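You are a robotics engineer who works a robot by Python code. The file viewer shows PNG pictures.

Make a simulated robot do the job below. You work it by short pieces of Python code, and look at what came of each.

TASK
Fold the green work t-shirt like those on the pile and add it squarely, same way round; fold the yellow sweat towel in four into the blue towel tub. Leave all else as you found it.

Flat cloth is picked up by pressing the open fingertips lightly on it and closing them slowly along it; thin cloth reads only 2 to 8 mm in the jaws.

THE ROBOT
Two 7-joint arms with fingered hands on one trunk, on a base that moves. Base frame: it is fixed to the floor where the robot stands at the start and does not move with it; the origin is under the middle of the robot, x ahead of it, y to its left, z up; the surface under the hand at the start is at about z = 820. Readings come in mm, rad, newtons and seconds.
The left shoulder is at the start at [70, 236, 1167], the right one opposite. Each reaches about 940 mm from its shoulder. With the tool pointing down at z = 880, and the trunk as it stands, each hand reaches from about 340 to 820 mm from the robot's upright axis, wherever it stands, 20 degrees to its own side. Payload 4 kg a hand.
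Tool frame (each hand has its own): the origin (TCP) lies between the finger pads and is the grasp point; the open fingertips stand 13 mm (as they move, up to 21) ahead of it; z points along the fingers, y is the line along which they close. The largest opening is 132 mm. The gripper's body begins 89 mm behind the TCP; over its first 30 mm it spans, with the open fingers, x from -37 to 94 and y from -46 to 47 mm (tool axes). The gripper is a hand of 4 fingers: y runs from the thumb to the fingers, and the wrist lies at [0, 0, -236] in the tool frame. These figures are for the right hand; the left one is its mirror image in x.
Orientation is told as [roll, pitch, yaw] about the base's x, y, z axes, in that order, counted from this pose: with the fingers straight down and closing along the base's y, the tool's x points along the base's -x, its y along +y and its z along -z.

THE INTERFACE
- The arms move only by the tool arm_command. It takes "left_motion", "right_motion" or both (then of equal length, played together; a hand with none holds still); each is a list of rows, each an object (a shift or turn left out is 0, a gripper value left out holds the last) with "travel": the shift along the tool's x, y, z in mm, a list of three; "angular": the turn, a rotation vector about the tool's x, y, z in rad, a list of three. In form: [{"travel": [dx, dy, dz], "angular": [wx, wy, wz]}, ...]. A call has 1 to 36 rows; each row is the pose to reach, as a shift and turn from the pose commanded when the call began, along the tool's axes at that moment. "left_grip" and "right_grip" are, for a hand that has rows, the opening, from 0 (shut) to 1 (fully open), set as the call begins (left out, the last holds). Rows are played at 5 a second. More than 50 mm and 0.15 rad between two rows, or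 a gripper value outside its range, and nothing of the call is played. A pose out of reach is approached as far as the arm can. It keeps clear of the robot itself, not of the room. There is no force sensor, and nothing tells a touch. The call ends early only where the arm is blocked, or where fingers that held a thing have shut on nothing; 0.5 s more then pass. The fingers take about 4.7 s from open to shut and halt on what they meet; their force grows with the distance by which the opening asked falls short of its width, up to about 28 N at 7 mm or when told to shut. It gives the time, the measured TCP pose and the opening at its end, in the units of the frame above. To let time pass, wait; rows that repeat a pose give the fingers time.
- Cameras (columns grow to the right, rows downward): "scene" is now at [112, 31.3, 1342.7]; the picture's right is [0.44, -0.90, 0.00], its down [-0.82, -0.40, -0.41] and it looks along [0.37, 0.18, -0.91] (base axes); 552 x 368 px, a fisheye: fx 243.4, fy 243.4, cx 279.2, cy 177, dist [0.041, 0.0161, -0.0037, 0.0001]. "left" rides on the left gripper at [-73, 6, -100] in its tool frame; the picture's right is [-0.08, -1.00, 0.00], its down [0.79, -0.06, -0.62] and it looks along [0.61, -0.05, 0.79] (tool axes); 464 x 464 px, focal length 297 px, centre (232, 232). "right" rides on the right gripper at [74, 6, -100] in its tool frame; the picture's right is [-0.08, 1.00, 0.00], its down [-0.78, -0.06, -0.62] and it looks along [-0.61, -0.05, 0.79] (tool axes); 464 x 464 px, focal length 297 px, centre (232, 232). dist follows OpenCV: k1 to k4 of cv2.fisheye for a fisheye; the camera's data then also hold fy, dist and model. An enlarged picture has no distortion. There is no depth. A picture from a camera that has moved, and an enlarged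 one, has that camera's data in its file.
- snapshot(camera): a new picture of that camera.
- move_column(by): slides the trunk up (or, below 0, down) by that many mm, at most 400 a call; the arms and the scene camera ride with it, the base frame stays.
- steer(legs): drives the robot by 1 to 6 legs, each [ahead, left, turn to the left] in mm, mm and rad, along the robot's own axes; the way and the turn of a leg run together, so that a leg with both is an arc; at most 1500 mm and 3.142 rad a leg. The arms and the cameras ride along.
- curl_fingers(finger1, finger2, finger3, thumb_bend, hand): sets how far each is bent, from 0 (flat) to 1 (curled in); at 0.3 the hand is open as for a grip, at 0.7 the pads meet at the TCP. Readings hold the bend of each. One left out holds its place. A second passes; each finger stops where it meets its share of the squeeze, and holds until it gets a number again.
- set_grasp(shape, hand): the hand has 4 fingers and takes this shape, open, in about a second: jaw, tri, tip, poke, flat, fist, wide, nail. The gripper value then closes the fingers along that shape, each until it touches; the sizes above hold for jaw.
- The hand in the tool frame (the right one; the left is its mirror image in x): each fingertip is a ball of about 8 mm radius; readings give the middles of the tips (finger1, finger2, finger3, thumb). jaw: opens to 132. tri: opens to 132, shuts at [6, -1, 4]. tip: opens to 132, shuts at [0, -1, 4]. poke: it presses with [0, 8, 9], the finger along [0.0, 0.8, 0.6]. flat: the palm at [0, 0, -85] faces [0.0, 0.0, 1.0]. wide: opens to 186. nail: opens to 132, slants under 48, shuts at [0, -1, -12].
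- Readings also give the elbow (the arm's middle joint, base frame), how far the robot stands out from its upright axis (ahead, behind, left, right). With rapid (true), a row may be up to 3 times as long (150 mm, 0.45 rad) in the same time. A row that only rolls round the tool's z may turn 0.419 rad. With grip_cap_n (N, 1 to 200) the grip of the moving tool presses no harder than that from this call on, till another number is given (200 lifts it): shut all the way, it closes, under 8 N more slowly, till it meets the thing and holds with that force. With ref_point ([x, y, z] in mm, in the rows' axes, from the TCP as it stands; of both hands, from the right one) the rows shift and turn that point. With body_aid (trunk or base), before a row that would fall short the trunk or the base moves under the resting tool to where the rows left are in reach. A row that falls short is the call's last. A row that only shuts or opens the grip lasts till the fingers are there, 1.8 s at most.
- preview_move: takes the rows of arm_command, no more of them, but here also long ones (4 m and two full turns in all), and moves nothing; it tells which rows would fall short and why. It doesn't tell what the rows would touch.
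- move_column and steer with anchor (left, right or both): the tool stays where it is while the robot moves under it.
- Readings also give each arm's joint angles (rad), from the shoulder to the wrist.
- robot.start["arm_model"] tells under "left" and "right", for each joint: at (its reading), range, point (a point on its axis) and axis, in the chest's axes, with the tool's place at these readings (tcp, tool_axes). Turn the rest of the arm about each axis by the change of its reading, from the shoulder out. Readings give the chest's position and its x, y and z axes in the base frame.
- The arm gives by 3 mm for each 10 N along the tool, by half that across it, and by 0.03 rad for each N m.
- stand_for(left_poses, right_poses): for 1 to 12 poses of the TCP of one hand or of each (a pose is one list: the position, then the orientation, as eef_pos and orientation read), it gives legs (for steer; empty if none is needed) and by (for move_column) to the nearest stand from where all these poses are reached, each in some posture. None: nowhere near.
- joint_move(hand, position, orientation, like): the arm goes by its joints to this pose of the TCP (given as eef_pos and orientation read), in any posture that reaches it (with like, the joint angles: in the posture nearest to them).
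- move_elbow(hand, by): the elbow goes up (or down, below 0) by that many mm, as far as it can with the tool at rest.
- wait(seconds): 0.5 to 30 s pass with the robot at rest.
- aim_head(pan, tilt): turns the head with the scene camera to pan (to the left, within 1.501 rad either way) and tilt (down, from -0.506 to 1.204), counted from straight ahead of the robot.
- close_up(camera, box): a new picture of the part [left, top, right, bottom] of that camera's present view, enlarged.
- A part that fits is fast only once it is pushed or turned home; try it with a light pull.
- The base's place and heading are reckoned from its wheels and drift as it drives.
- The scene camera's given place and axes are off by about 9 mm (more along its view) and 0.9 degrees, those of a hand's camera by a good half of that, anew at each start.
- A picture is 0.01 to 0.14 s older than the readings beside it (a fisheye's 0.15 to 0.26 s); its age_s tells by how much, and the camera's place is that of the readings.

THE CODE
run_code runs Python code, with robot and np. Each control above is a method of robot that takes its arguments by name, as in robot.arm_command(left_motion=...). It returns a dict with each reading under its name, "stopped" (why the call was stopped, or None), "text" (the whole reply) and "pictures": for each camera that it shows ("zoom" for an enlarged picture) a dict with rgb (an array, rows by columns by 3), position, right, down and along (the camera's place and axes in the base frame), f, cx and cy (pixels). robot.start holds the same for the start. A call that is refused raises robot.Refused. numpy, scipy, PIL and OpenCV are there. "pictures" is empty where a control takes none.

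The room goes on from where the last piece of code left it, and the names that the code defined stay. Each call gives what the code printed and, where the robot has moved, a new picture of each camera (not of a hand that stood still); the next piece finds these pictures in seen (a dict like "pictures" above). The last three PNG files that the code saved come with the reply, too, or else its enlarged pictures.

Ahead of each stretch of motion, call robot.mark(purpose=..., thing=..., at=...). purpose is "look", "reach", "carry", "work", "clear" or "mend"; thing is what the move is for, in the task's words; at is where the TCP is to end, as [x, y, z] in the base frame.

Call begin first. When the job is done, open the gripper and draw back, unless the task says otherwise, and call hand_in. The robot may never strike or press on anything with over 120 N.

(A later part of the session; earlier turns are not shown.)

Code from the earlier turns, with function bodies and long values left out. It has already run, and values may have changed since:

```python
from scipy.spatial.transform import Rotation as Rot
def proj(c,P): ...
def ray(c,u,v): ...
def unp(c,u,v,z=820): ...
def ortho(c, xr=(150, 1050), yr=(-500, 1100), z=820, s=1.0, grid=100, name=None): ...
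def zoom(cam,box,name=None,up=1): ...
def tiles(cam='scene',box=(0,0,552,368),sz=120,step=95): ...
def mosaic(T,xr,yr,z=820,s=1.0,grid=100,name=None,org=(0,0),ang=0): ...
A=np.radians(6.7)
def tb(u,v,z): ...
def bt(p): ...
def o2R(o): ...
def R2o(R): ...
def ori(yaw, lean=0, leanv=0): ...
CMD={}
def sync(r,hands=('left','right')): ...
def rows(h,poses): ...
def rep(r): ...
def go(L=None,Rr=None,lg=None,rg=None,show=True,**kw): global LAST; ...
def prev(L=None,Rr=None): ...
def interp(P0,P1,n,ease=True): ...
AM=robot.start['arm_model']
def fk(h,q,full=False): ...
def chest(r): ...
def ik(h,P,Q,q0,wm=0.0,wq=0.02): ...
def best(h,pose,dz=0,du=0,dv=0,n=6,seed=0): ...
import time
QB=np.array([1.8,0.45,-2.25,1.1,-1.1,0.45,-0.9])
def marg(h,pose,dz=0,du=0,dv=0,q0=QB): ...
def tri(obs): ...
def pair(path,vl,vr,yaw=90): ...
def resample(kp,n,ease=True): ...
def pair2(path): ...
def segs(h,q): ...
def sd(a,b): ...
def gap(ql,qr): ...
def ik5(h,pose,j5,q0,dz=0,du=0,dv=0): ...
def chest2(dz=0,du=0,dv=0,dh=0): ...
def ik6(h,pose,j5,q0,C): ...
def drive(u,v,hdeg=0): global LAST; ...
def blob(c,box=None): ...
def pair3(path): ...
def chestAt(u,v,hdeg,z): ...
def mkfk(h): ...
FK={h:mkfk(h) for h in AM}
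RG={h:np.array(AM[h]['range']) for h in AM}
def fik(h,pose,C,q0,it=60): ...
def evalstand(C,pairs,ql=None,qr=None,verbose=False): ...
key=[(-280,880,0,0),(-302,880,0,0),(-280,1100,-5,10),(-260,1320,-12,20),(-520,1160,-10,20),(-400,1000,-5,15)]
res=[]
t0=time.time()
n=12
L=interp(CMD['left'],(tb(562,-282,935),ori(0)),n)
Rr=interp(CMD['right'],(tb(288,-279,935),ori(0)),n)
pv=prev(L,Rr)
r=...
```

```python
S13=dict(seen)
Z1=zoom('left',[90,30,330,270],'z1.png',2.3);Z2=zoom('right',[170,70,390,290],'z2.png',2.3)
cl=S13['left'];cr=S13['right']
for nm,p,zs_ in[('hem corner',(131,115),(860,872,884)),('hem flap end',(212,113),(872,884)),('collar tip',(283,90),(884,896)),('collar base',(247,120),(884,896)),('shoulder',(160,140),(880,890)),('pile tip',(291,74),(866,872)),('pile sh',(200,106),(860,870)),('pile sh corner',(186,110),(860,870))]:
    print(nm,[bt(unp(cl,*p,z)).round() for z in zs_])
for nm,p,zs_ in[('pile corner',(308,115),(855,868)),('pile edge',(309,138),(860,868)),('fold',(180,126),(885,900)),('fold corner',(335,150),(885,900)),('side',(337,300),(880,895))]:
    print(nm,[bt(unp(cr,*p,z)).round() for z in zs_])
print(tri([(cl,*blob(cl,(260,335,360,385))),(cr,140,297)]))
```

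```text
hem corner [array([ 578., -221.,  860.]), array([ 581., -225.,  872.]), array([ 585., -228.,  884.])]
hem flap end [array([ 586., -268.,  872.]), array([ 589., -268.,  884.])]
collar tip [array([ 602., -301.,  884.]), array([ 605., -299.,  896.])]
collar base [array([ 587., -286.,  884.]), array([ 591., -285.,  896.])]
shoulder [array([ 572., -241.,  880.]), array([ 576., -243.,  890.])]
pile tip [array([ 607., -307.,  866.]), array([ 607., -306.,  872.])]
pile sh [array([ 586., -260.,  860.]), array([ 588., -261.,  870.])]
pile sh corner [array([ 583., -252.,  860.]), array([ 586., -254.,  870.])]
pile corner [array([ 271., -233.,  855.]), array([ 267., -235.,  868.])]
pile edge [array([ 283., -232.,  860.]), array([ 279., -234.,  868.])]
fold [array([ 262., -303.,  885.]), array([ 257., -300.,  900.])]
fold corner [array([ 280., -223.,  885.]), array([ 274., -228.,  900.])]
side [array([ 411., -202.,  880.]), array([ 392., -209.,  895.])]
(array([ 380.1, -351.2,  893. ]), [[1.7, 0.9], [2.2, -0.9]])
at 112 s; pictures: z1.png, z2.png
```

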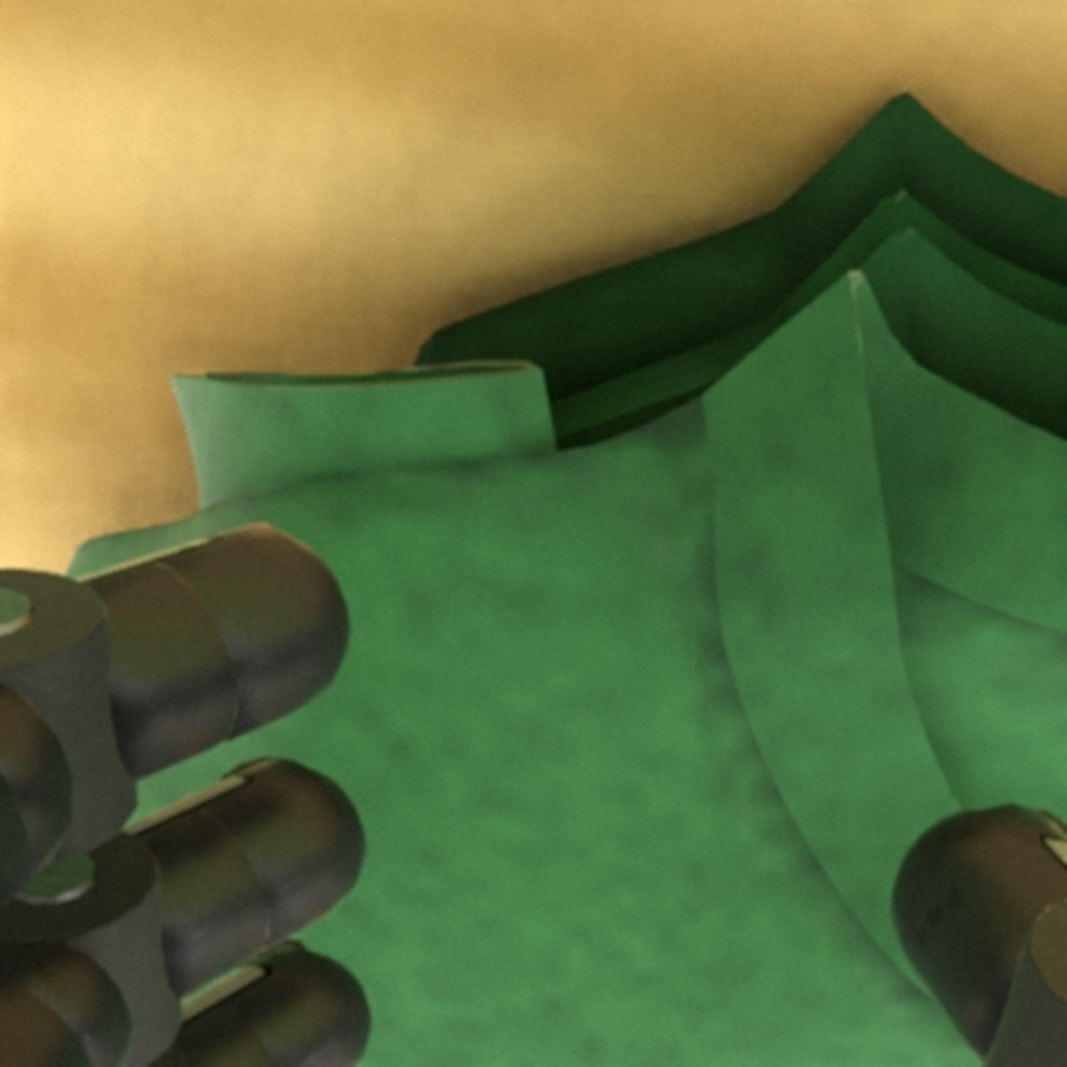

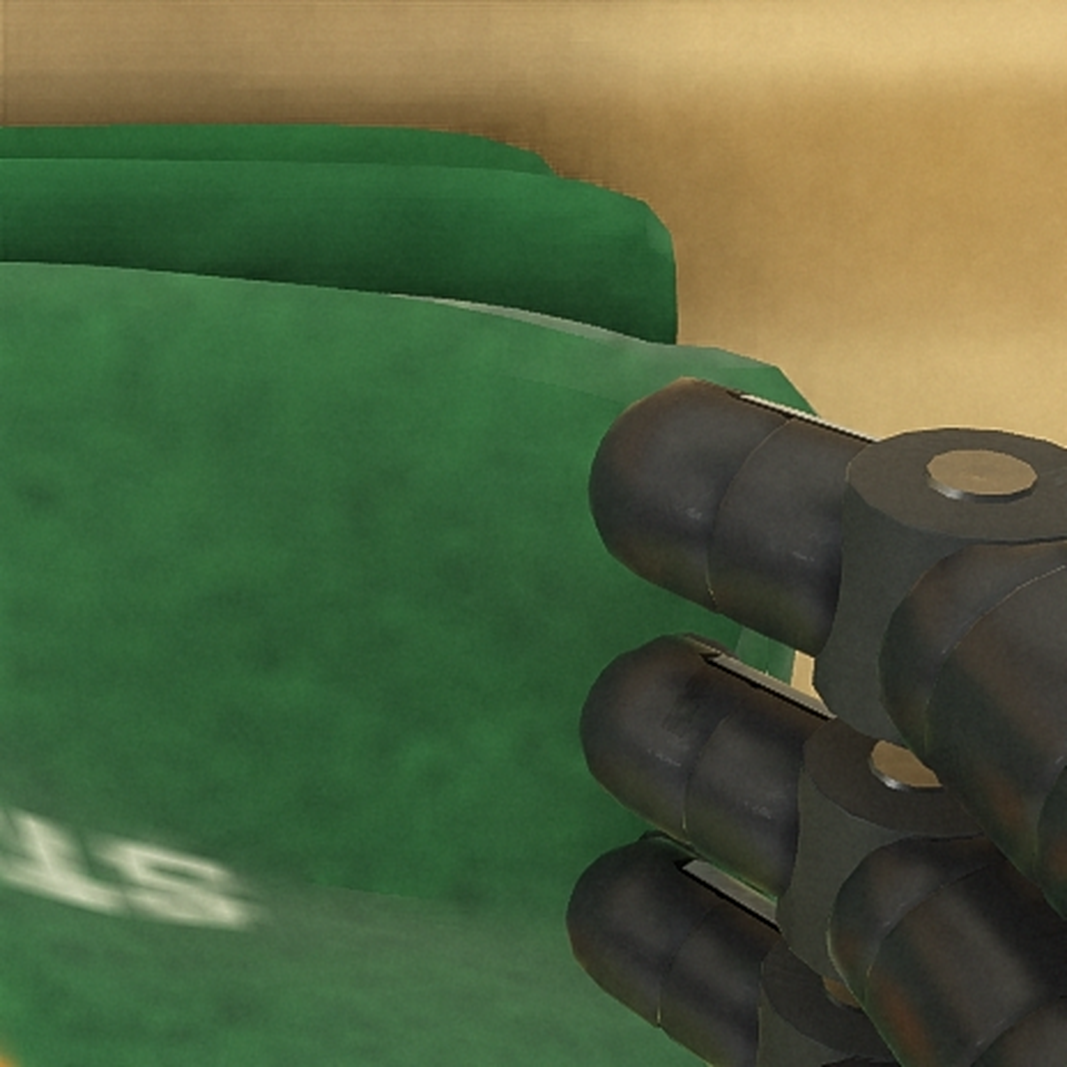

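```python
PF=(553,-284);PN=(297,-280)
robot.mark(purpose='mend',thing='green work t-shirt',at=tb(*PF,885).tolist())
L=interp(CMD['left'],(tb(*PF,897),ori(0)),4)+[(tb(*PF,z),ori(0)) for z in(892,888)]
Rr=interp(CMD['right'],(tb(*PN,897),ori(0)),4)+[(tb(*PN,z),ori(0)) for z in(892,888)]
r=go(L,Rr)
```

```text
t 113.5 stopped None
left uvz [ 552.5 -282.   896.8] err [-0.5  2.   8.8] rot [ 0.01  -0.002 -0.002] w 50.8 bend [0.55, 0.55, 0.55, 0.55]
   tips [[-23.3, 32.4, 5.5], [0.1, 32.7, 4.6], [23.8, 33.8, 3.9], [-1.0, -34.8, 4.0]] j [1.36, 0.353, -2.086, 1.159, -0.963, 0.035, -1.578]
right uvz [ 296.  -276.9  896.8] err [-1.   3.1  8.8] rot [ 0.017 -0.007  0.007] w 50.2 bend [0.56, 0.56, 0.56, 0.55]
   tips [[23.1, 31.6, 5.3], [0.1, 32.3, 4.1], [-23.1, 32.0, 3.8], [-0.1, -35.2, 3.8]] j [1.196, 0.105, -1.939, 1.593, -1.15, -0.375, 0.773]
at 113 s; pictures: scene, right, left
```

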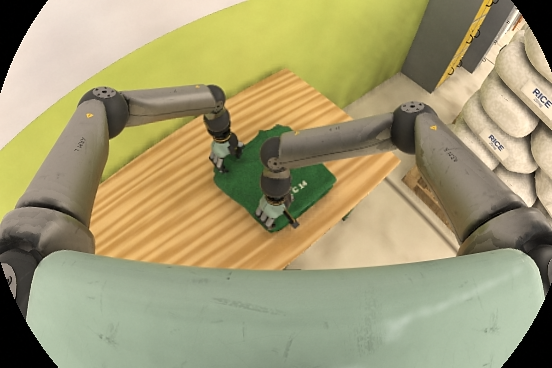

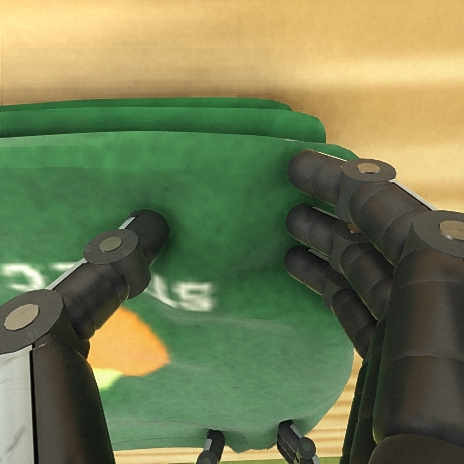

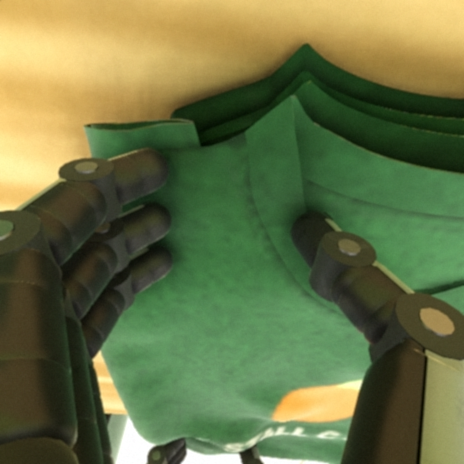

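```python
r=go([(tb(*PF,z),ori(0)) for z in(892,894.5)],[(tb(*PN,z),ori(0)) for z in(892,894.5)],show=False)
L=[(tb(PF[0],PF[1]-min(22,2.7*i),894.5),ori(0)) for i in range(1,12)]
Rr=[(tb(PN[0],PN[1]-min(22,2.7*i),894.5),ori(0)) for i in range(1,12)]
r=go(L,Rr,lg=0,rg=0)
zoom('left',[120,60,340,280],'z1.png',2);zoom('right',[130,90,350,310],'z2.png',2);
```

```text
t 117.4 stopped None
left uvz [ 551.5 -302.7  898.8] err [-1.5  3.3  4.3] rot [0.005 0.    0.   ] w 3.6 bend [0.72, 0.64, 0.56, 0.7]
   tips [[-22.2, 3.3, 6.2], [-0.2, 19.0, 5.7], [22.4, 30.3, 4.3], [-0.5, -5.0, 3.8]] j [1.358, 0.302, -2.077, 1.1, -0.976, 0.058, -1.578]
right uvz [ 297.2 -297.9  898.9] err [0.2 4.1 4.4] rot [ 0.014 -0.003  0.002] w 13.1 bend [0.72, 0.5, 0.54, 0.7]
   tips [[23.0, 1.4, 5.0], [0.7, 42.8, 5.1], [-22.9, 35.3, 4.3], [-0.2, -0.5, 2.2]] j [1.211, 0.147, -1.936, 1.602, -1.148, -0.363, 0.745]
at 118 s; pictures: scene, right, left, z1.png, z2.png
```

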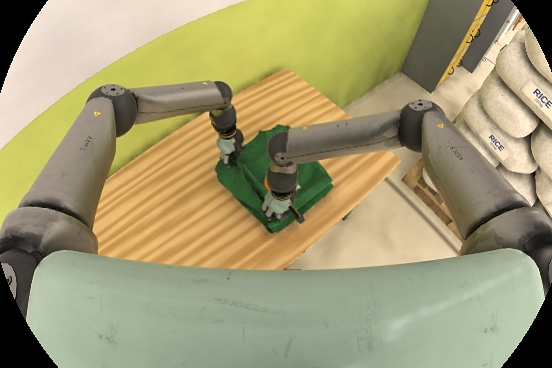

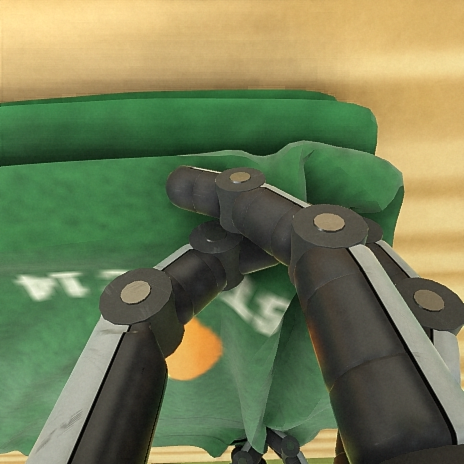

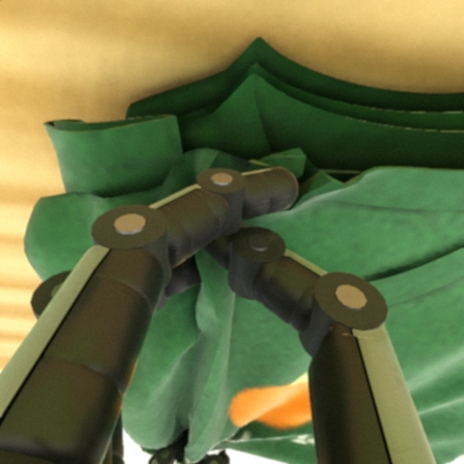

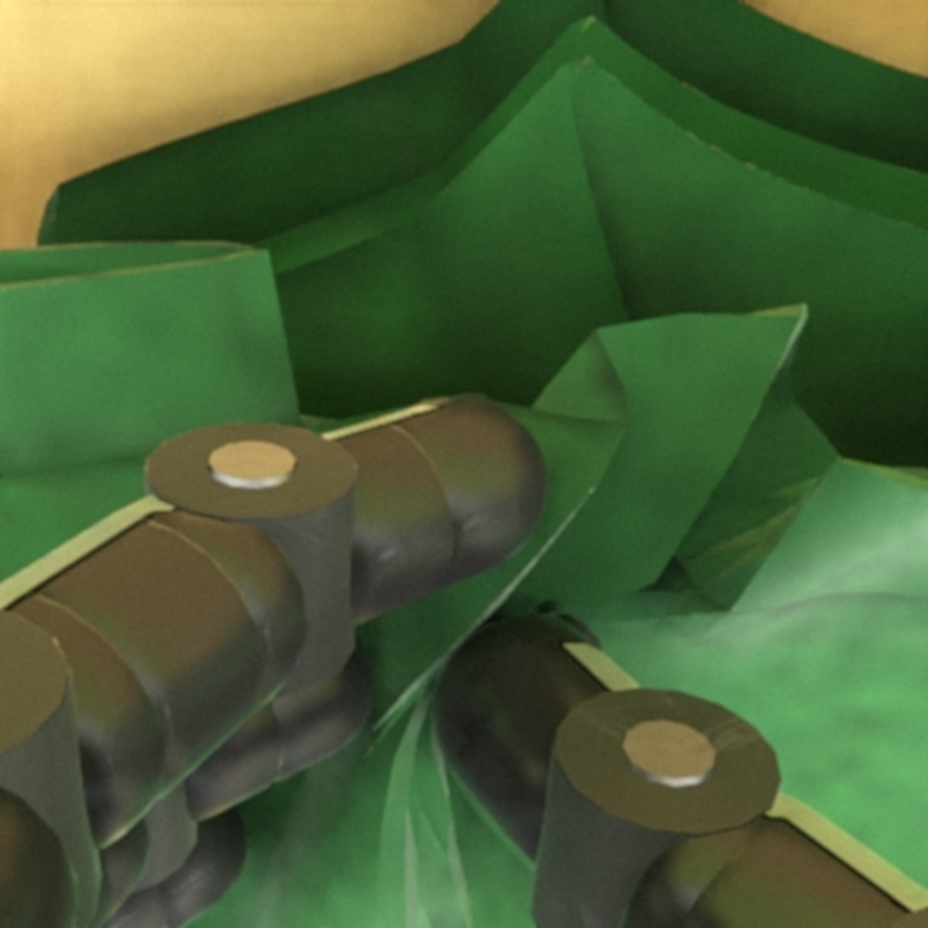

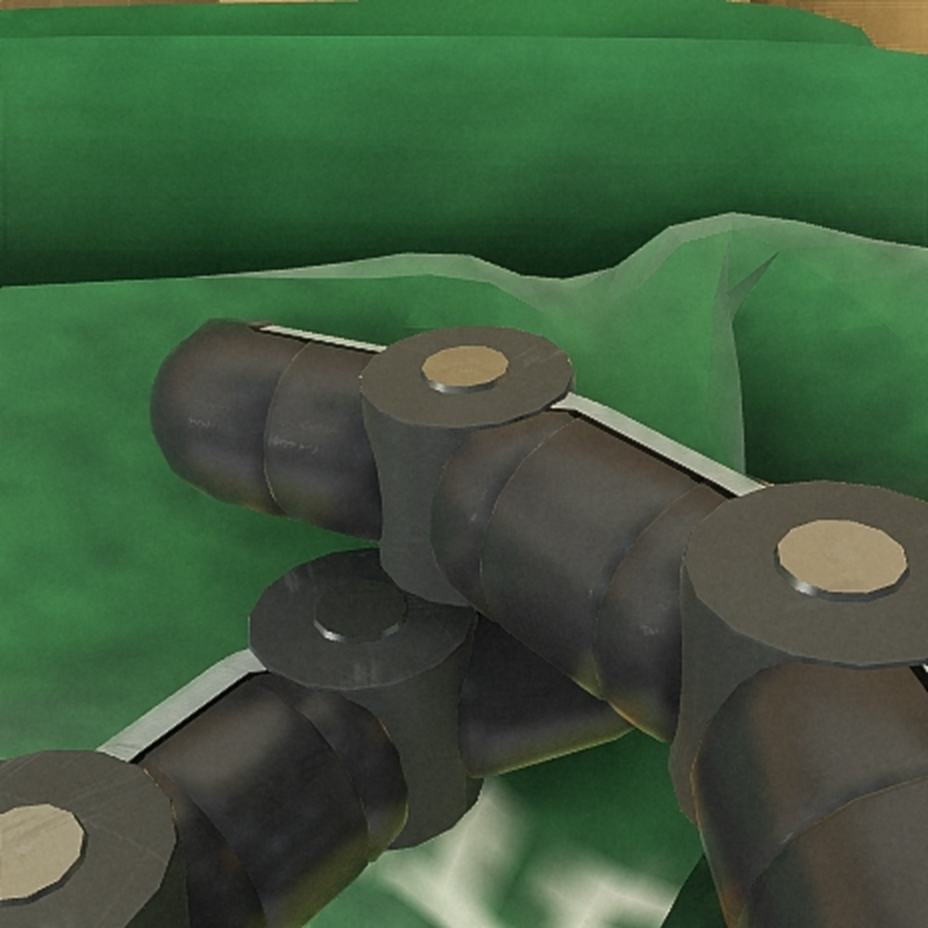

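```python
L=[(tb(PF[0],PF[1]-20,z),ori(0)) for z in(896,897,897,897.5,897.5,897.5)]
Rr=[(tb(PN[0],PN[1]-20+min(10,2.5*i),z),ori(0)) for i,z in enumerate((896,897,897,897.5,897.5,897.5))]
r=go(L,Rr)
zoom('left',[100,60,340,300],'z1.png',2);zoom('right',[130,90,370,330],'z2.png',2);zoom('scene',[195,110,345,250],'z3.png',2);
```

```text
t 119.8 stopped None
left uvz [ 551.1 -302.2  899.8] err [-1.9  1.8  2.3] rot [0. 0. 0.] w 0.0 bend [0.8, 0.62, 0.67, 0.71]
   tips [[-23.2, -14.2, -1.5], [-0.3, 21.2, 6.0], [23.6, 14.6, 1.9], [-0.5, 6.8, -1.5]] j [1.361, 0.318, -2.073, 1.127, -0.97, 0.045, -1.573]
right uvz [ 297.4 -291.6  899.7] err [ 0.4 -1.6  2.2] rot [-0.    -0.002 -0.002] w 2.2 bend [0.79, 0.56, 0.63, 1.0]
   tips [[22.9, -12.6, -1.9], [0.2, 31.0, 5.8], [-22.6, 19.9, 3.7], [0.5, 15.3, -6.5]] j [1.218, 0.117, -1.95, 1.607, -1.161, -0.37, 0.789]
at 120 s; pictures: scene, right, z1.png, z2.png, z3.png
```

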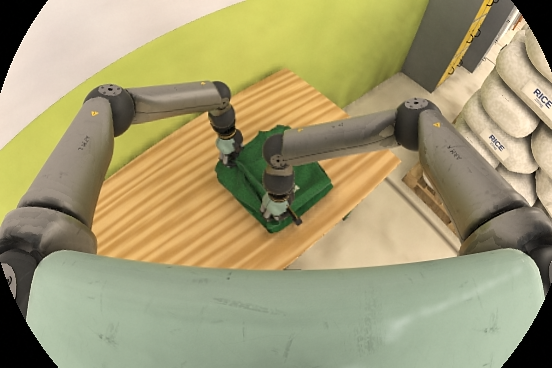

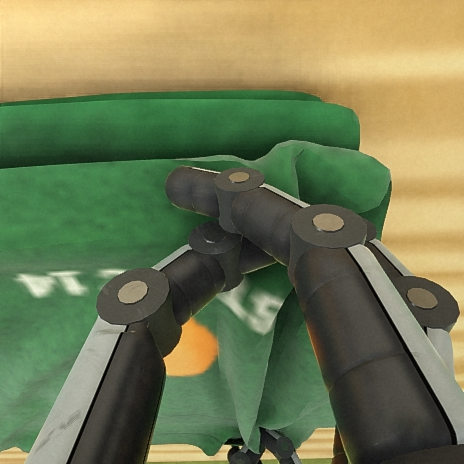

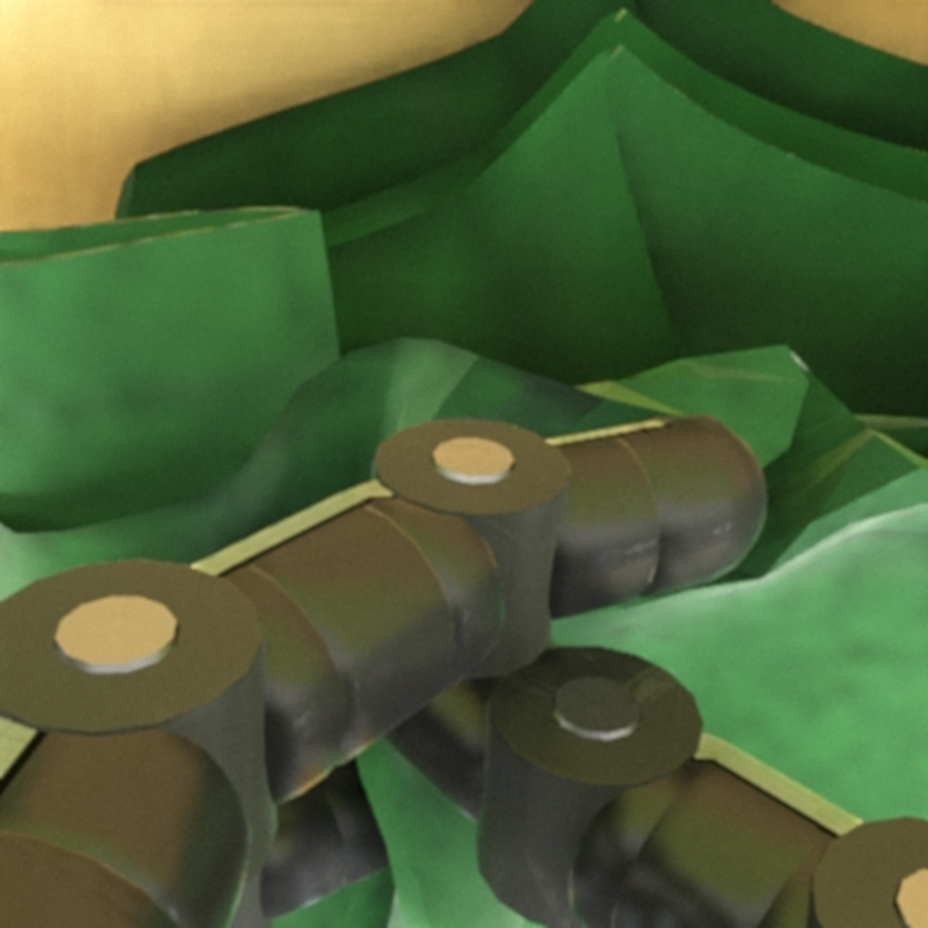

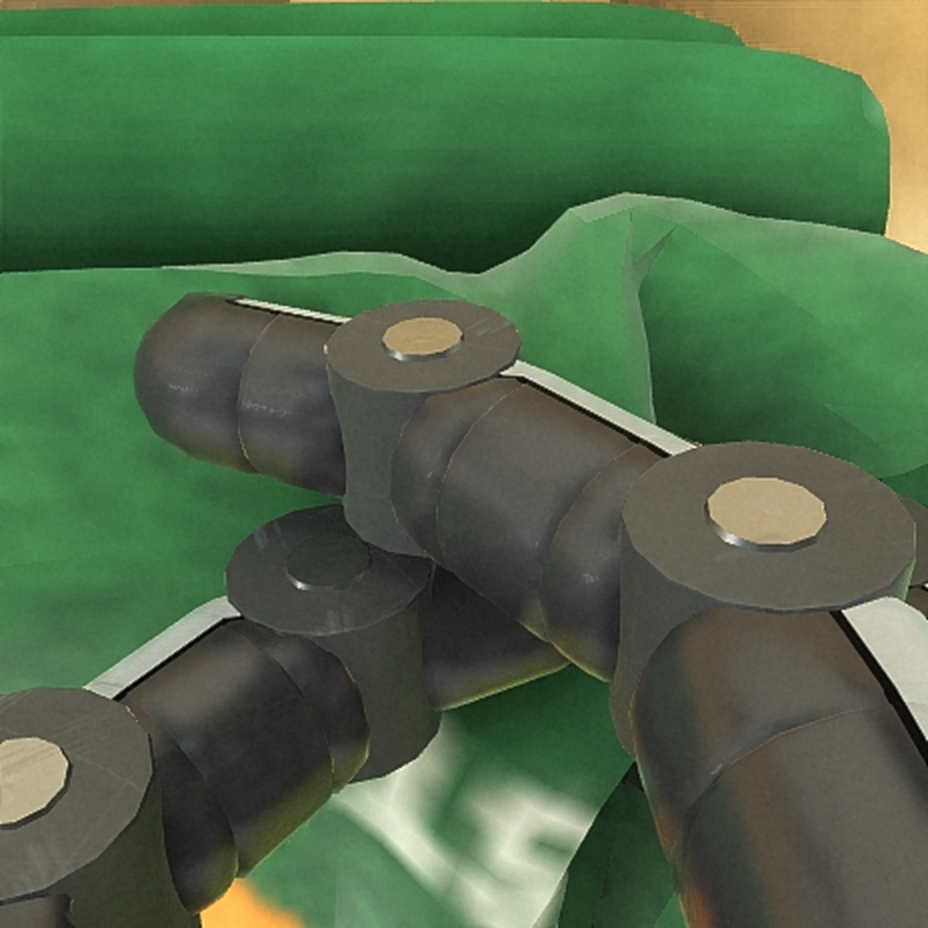

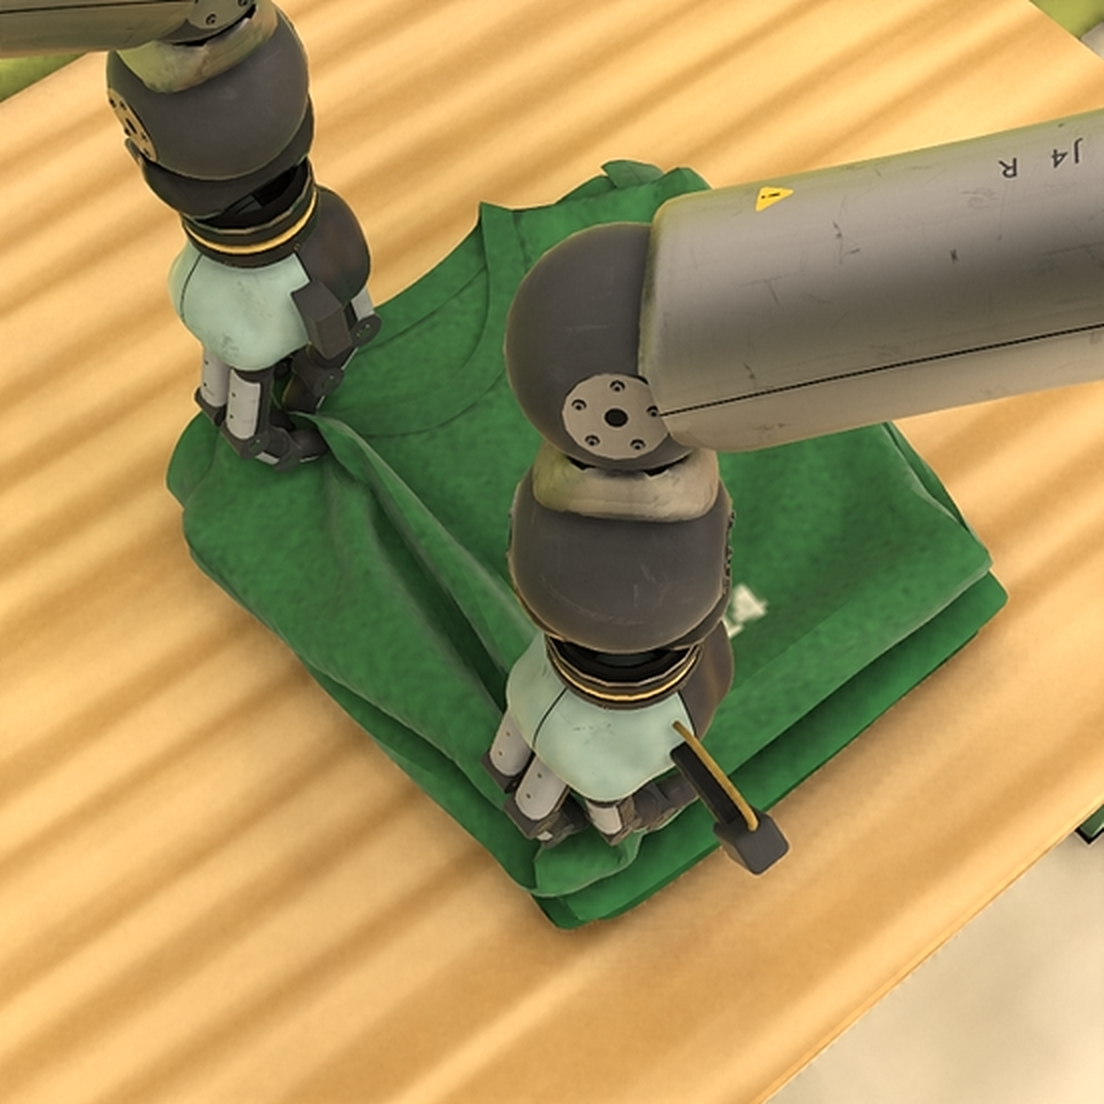

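```python
robot.mark(purpose='mend',thing='green work t-shirt',at=tb(553,-320,950).tolist())
L=interp(CMD['left'],(tb(553,-322,950),ori(0)),5);Rr=interp(CMD['right'],(tb(295,-318,950),ori(0)),5)
r=go(L,Rr)
zoom('left',[60,30,360,330],'z1.png',2.2);zoom('right',[130,60,400,330],'z2.png',2);zoom('scene',[195,100,345,250],'z3.png',2);
```

```text
t 121.5 stopped None
left uvz [ 551.7 -320.2  951.6] err [-1.3  1.8  1.6] rot [-0.001  0.    -0.002] w 0.0 bend [0.8, 0.61, 0.68, 0.72]
   tips [[-23.2, -14.2, -1.5], [0.8, 21.6, 7.2], [22.9, 14.1, 1.6], [0.8, 8.1, -3.1]] j [1.45, 0.321, -2.035, 1.19, -1.058, 0.066, -1.534]
right uvz [ 295.4 -317.   950.8] err [0.4 1.  0.8] rot [-0.     0.002  0.   ] w 2.2 bend [0.79, 0.56, 0.64, 1.0]
   tips [[22.9, -12.6, -1.9], [0.2, 31.0, 5.8], [-22.6, 19.9, 3.7], [0.5, 15.3, -6.5]] j [1.307, 0.199, -1.887, 1.733, -1.248, -0.318, 0.833]
at 122 s; pictures: scene, right, left, z1.png, z2.png, z3.png
```

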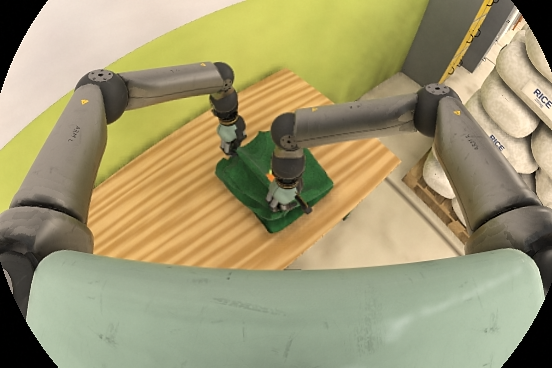

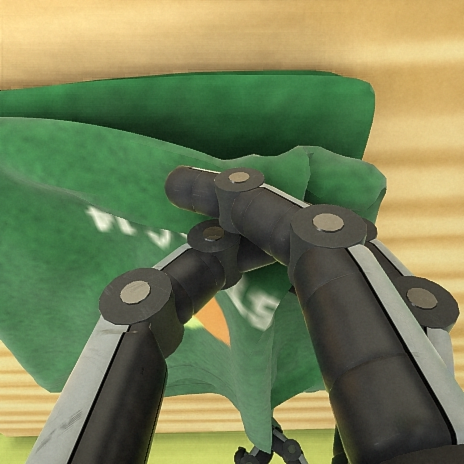

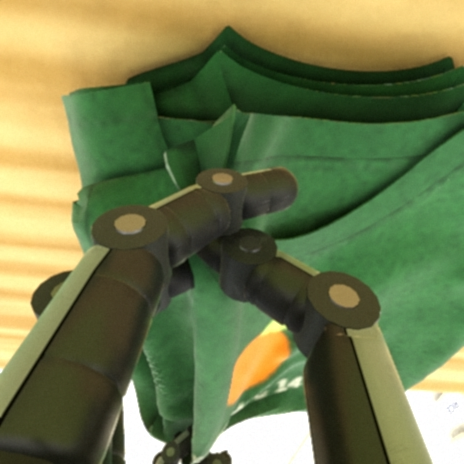

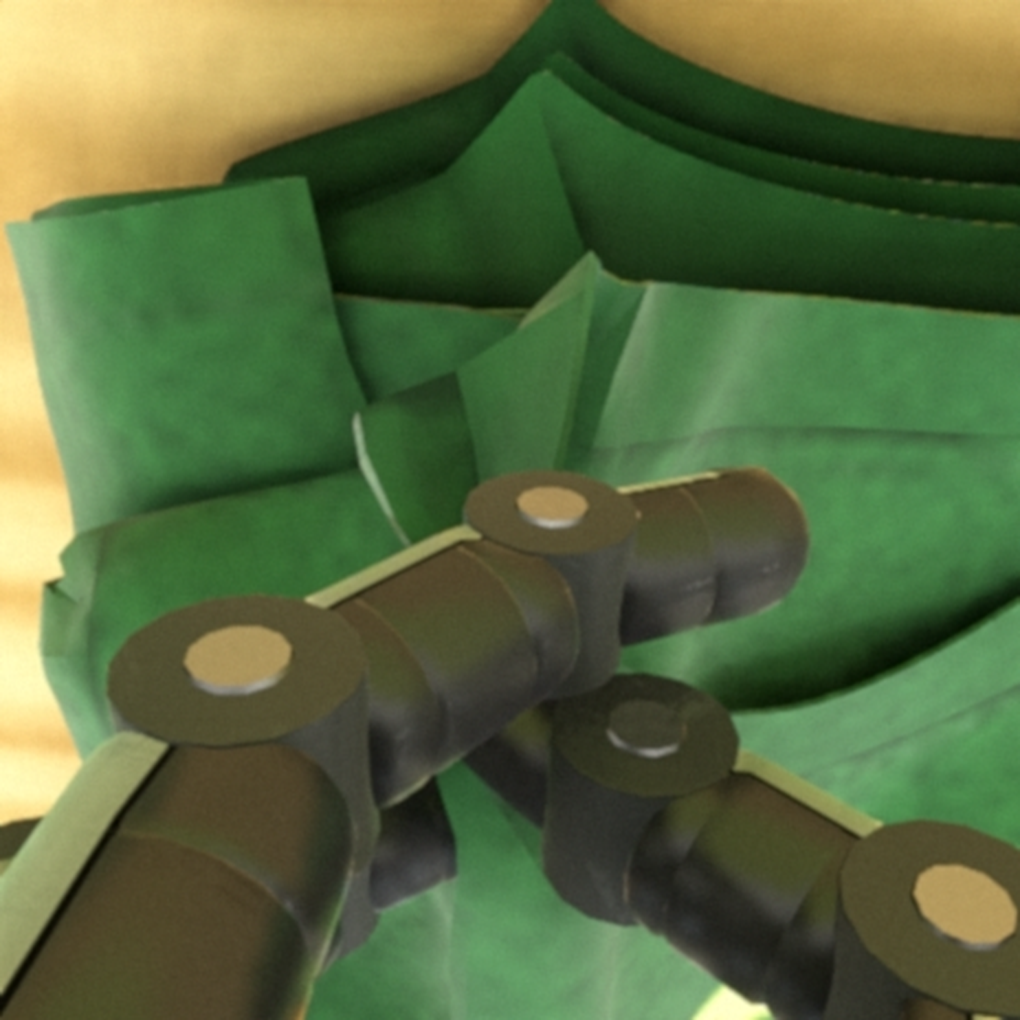

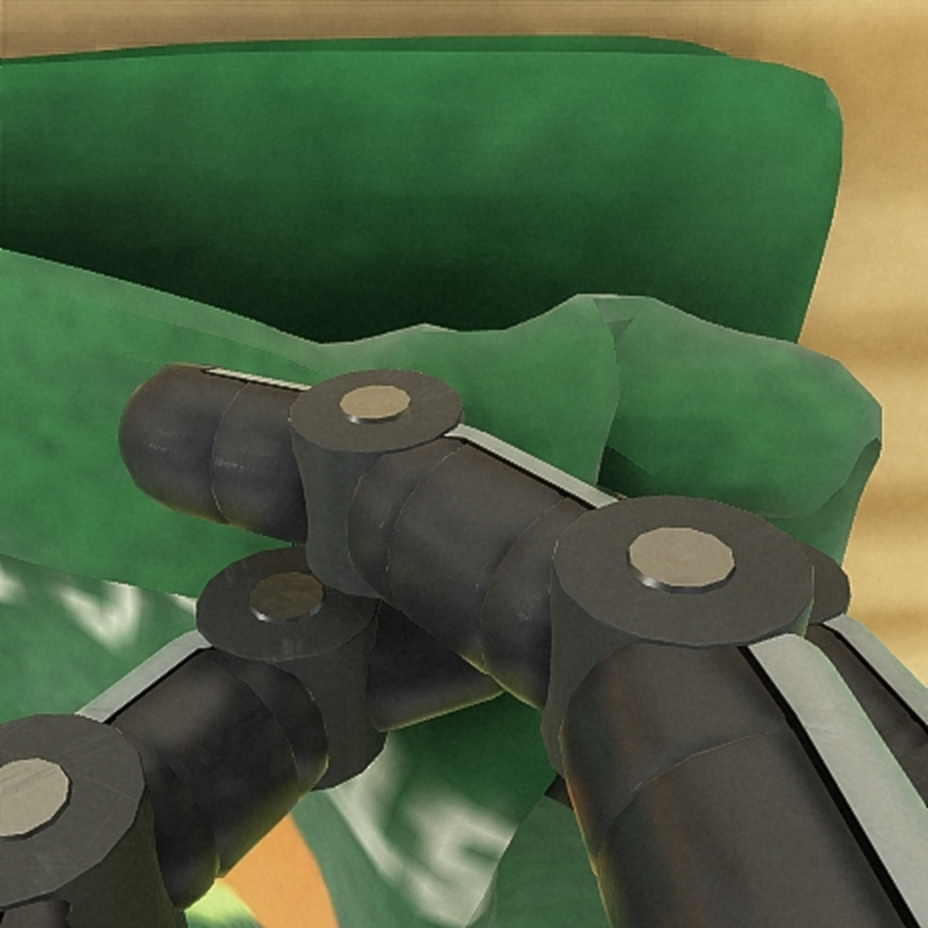

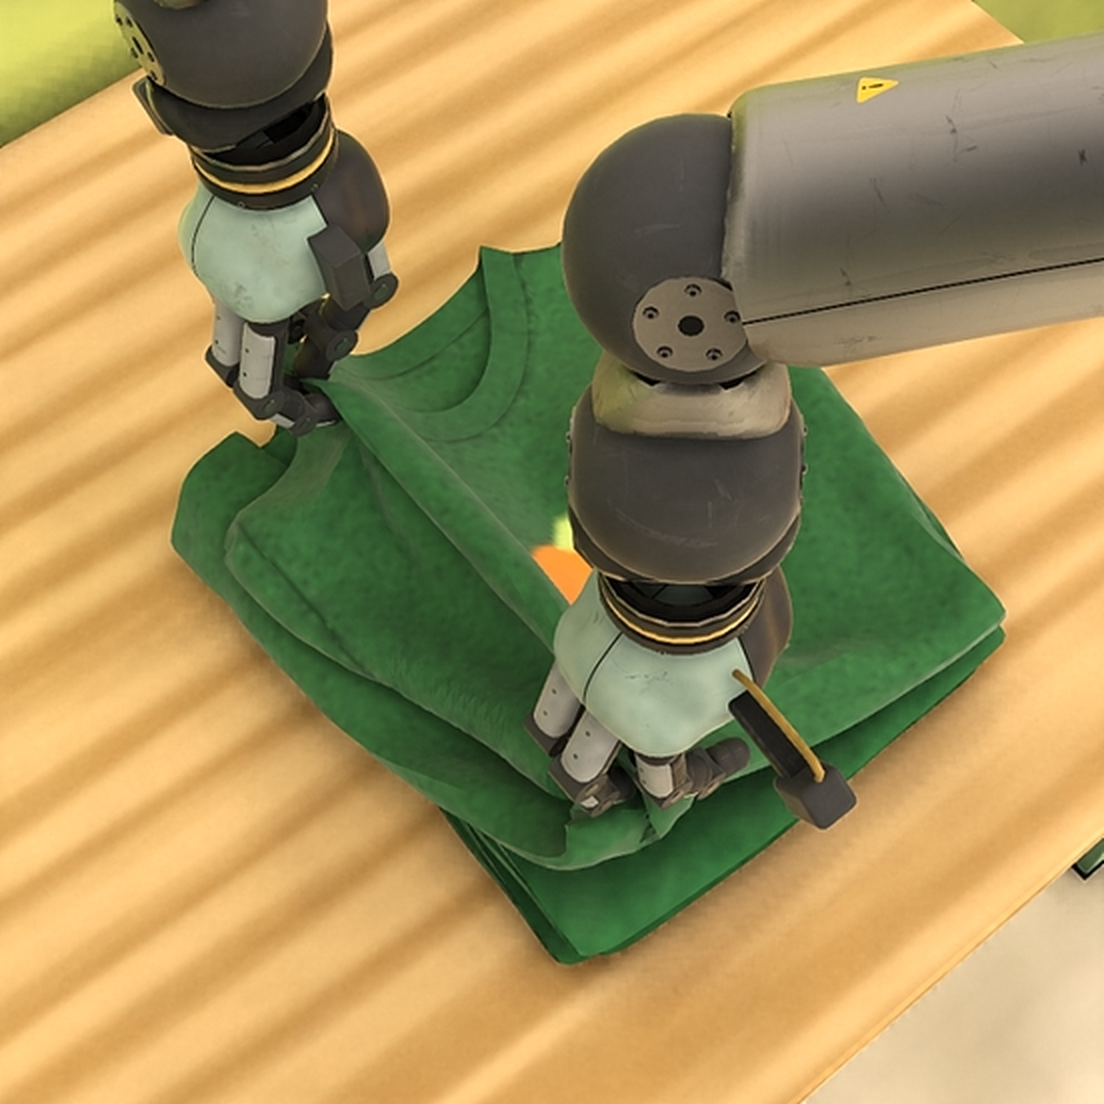

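```python
c=seen['left']
print('hem edge',[bt(unp(c,*p,z)).round() for p in[(160,116),(212,122)] for z in(880,886)])
robot.mark(purpose='mend',thing='green work t-shirt',at=tb(553,-297,903).tolist())
L=interp(CMD['left'],(tb(555,-297,903),ori(0)),5);Rr=interp(CMD['right'],(tb(292,-290,901),ori(0)),5)
r=go(L,Rr,show=False)
L=[(tb(555,-297+min(8,i),903+max(0,i-3)*2.5),ori(0)) for i in range(1,11)]+[(tb(545,-286,926),ori(0)),(tb(532,-284,928),ori(0)),(tb(522,-283,928),ori(0))]
r=go(L,None,lg=0.45)
zoom('left',[60,0,360,300],'z1.png',2.2);zoom('scene',[195,100,345,250],'z3.png',2);
```

```text
hem edge [array([ 571., -279.,  880.]), array([ 573., -280.,  886.]), array([ 570., -308.,  880.]), array([ 572., -308.,  886.])]
t 127.1 stopped None
left uvz [ 520.7 -280.9  929.4] err [-1.3  2.1  1.4] rot [-0.002 -0.002  0.   ] w 59.3 bend [0.52, 0.52, 0.52, 0.52]
   tips [[-22.6, 38.2, 4.7], [-0.2, 37.9, 6.5], [22.5, 36.9, 5.2], [0.2, -39.2, 3.9]] j [1.414, 0.422, -2.032, 1.388, -1.025, -0.056, -1.464]
right uvz [ 291.7 -289.1  902.6] err [-0.3  0.9  1.6] rot [0. 0. 0.] w 2.4 bend [0.79, 0.56, 0.64, 1.0]
   tips [[22.9, -12.6, -1.9], [0.2, 31.0, 5.8], [-22.7, 19.2, 2.9], [0.5, 15.3, -6.5]] j [1.21, 0.127, -1.936, 1.632, -1.18, -0.386, 0.801]
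at 127 s; pictures: scene, right, left, z1.png, z3.png
```

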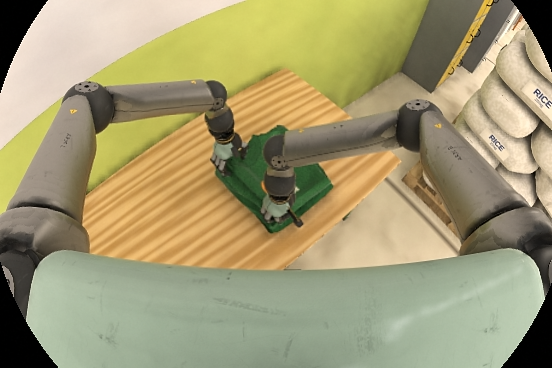

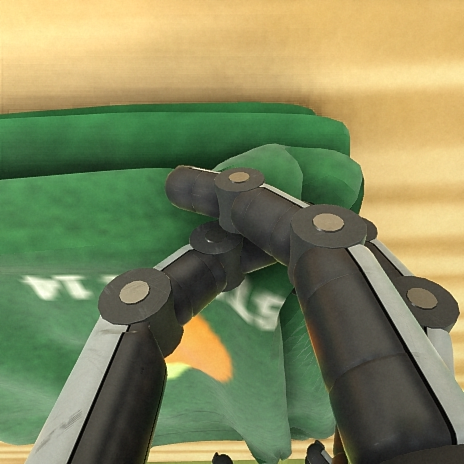

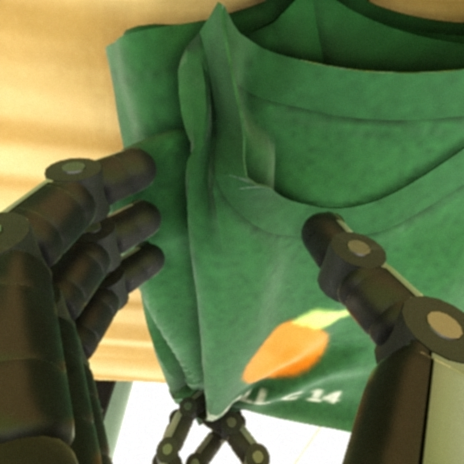

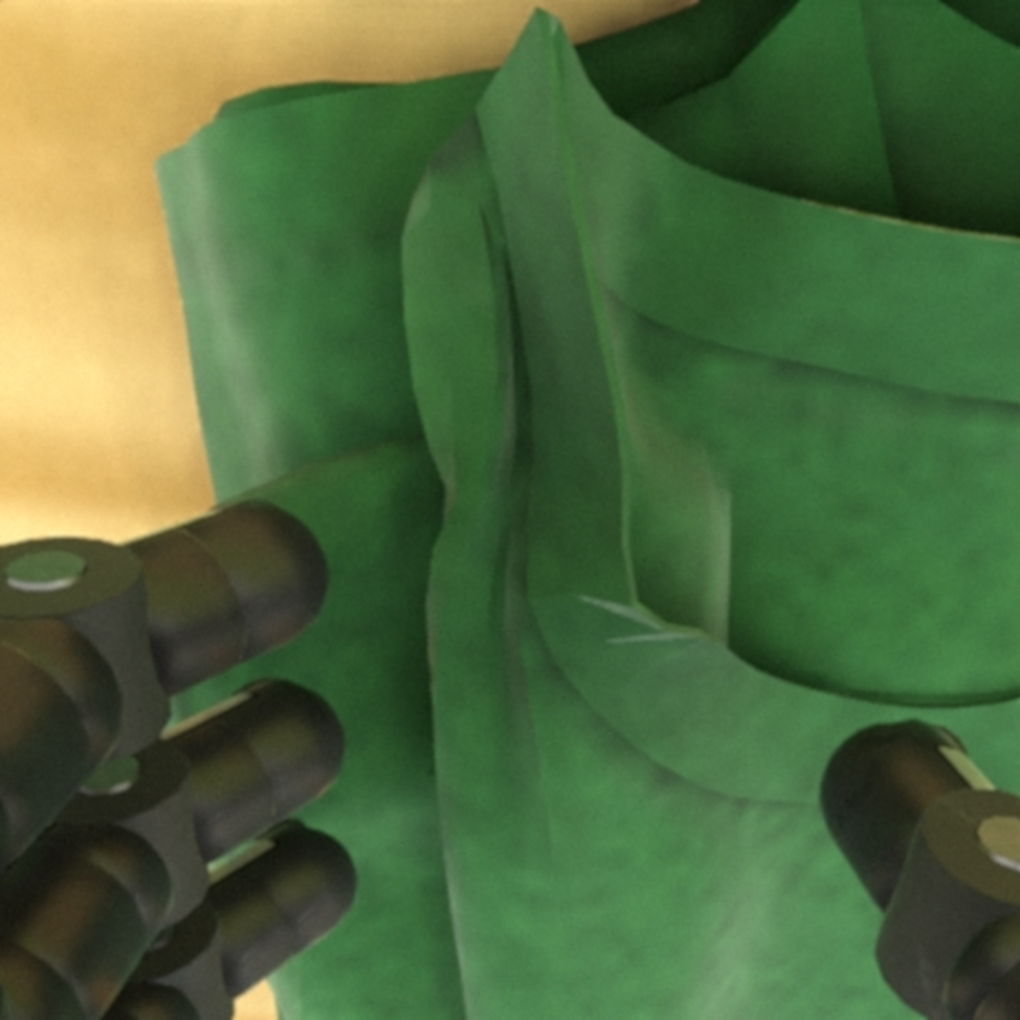

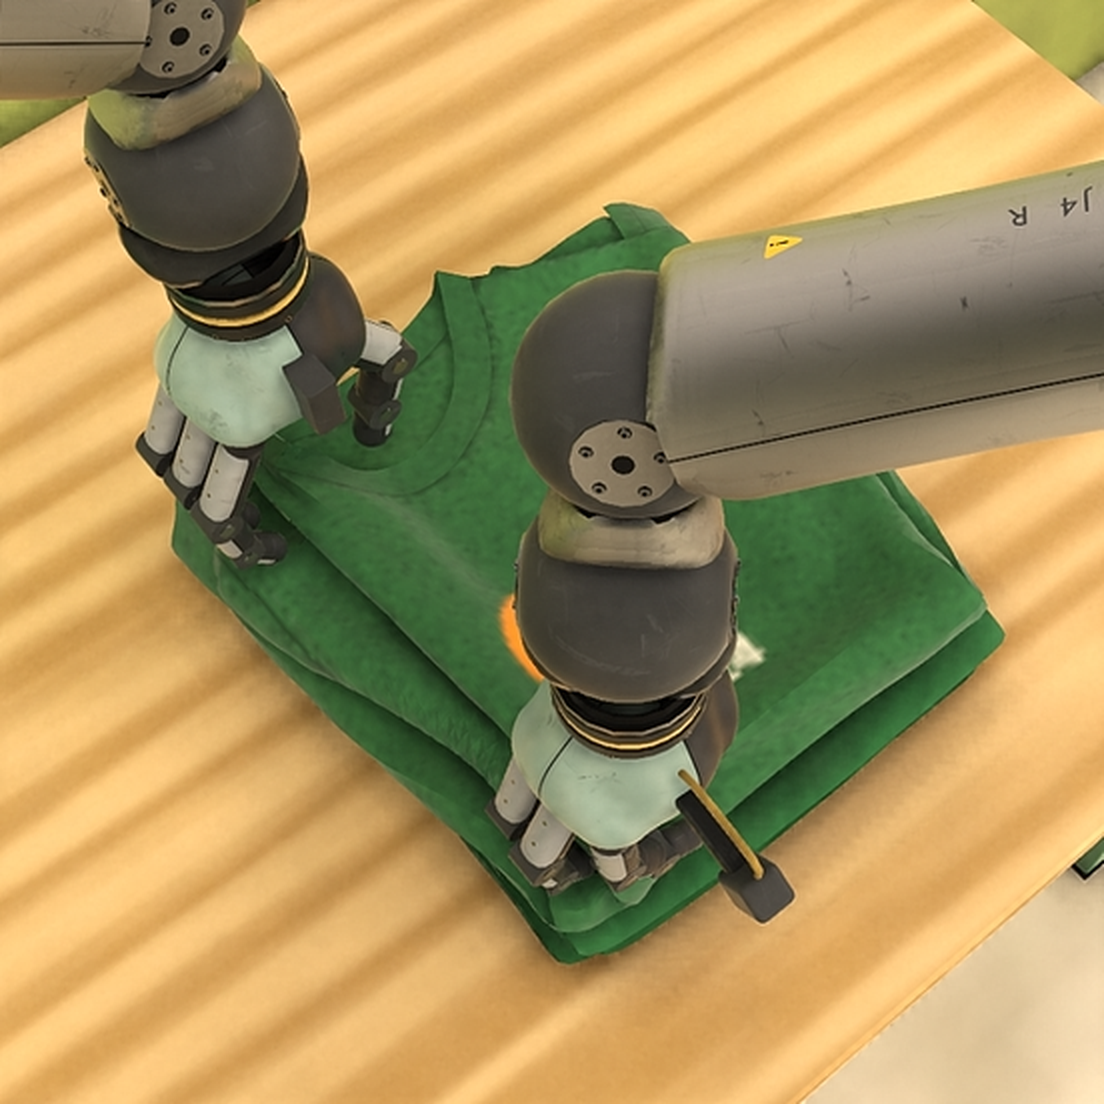

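```python
c=seen['left']
for nm,p in[('hem corner',(107,47)),('hem edge',(123,148)),('edge low',(145,320)),('edge low2',(166,385)),('pleat foot',(186,132)),('pleat foot2',(195,290)),('collar tip',(219,3)),('neck inner',(275,190))]:
    print(nm,[bt(unp(c,*p,z)).round().tolist() for z in(868,880,892)])
print('hem corner',tri([(S13['left'],131,115),(c,107,47)]))
for lv in(15,25,35):
    print(lv);prev([(tb(515,-250,885),ori(0,0,lv))],None)
```

```text
hem corner [[573.0, -220.0, 868.0], [574.0, -224.0, 880.0], [576.0, -228.0, 892.0]]
hem edge [[524.0, -220.0, 868.0], [529.0, -224.0, 880.0], [534.0, -228.0, 892.0]]
edge low [[363.0, -216.0, 868.0], [380.0, -220.0, 880.0], [398.0, -225.0, 892.0]]
edge low2 [[240.0, -227.0, 868.0], [266.0, -231.0, 880.0], [293.0, -234.0, 892.0]]
pleat foot [[536.0, -255.0, 868.0], [540.0, -257.0, 880.0], [545.0, -258.0, 892.0]]
pleat foot2 [[407.0, -260.0, 868.0], [421.0, -261.0, 880.0], [435.0, -262.0, 892.0]]
collar tip [[593.0, -270.0, 868.0], [593.0, -271.0, 880.0], [593.0, -271.0, 892.0]]
neck inner [[504.0, -310.0, 868.0], [510.0, -307.0, 880.0], [517.0, -305.0, 892.0]]
hem corner (array([ 568.9, -210.8,  835.4]), [[-3.7, 0.9], [4.5, -0.9]])
15
every row is in reach
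left fingertips at the last pose, as now bent (base frame): [[558.0, -148.0, 872.0], [535.0, -151.0, 871.0], [512.0, -155.0, 872.0], [544.0, -225.0, 893.0]]
25
every row is in reach
left fingertips at the last pose, as now bent (base frame): [[558.0, -151.0, 866.0], [536.0, -155.0, 865.0], [513.0, -158.0, 866.0], [544.0, -223.0, 899.0]]
35
every row is in reach
left fingertips at the last pose, as now bent (base frame): [[559.0, -156.0, 860.0], [536.0, -159.0, 860.0], [513.0, -162.0, 861.0], [543.0, -220.0, 905.0]]
at 127 s; pictures: scene
```

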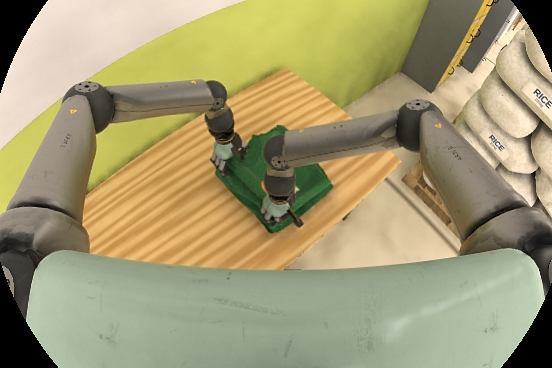

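```python
def byball(v,z,lv,u=513):
    R=ori(0,0,lv);return (tb(u,v,z)-R@np.array([0,38,5.]),R)
robot.mark(purpose='mend',thing='green work t-shirt',at=tb(513,-285,897).tolist())
path=[(-232,920,6),(-217,912,12),(-204,897,18),(-197,879,23),(-198,866,26),(-207,863,27),(-219,863,27),(-229,865,26),(-231,873,20),(-232,881,14),(-236,888,8),(-243,891,3),(-250,892,0)]
L=[byball(*p) for p in path];pv=prev(L[:8],None)
if 'every row' in pv['text']:
    r=go(L[:8],None);zoom('left',[40,20,340,320],'z1.png',2.2)
```

```text
every row is in reach
left fingertips at the last pose, as now bent (base frame): [[558.0, -163.0, 866.0], [535.0, -166.0, 865.0], [512.0, -169.0, 867.0], [543.0, -234.0, 901.0]]
t 129.1 stopped None
left uvz [ 511.4 -257.7  887.6] err [-1.6  3.2  1.4] rot [-0.003 -0.     0.   ] w 59.8 bend [0.52, 0.52, 0.51, 0.52]
   tips [[-22.6, 38.2, 4.7], [-0.2, 37.9, 6.5], [22.7, 39.8, 4.9], [0.2, -39.2, 3.9]] j [1.232, 0.784, -2.063, 1.641, -0.379, -0.227, -1.759]
right uvz [ 292.  -288.6  902.4] err [0.  1.4 1.4] rot [0. 0. 0.] w 2.4 bend [0.79, 0.56, 0.64, 1.0]
   tips [[22.9, -12.6, -1.9], [0.2, 31.0, 5.8], [-22.7, 19.2, 2.9], [0.5, 15.3, -6.5]] j [1.218, 0.126, -1.946, 1.632, -1.169, -0.377, 0.805]
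at 129 s; pictures: scene, left, z1.png
```

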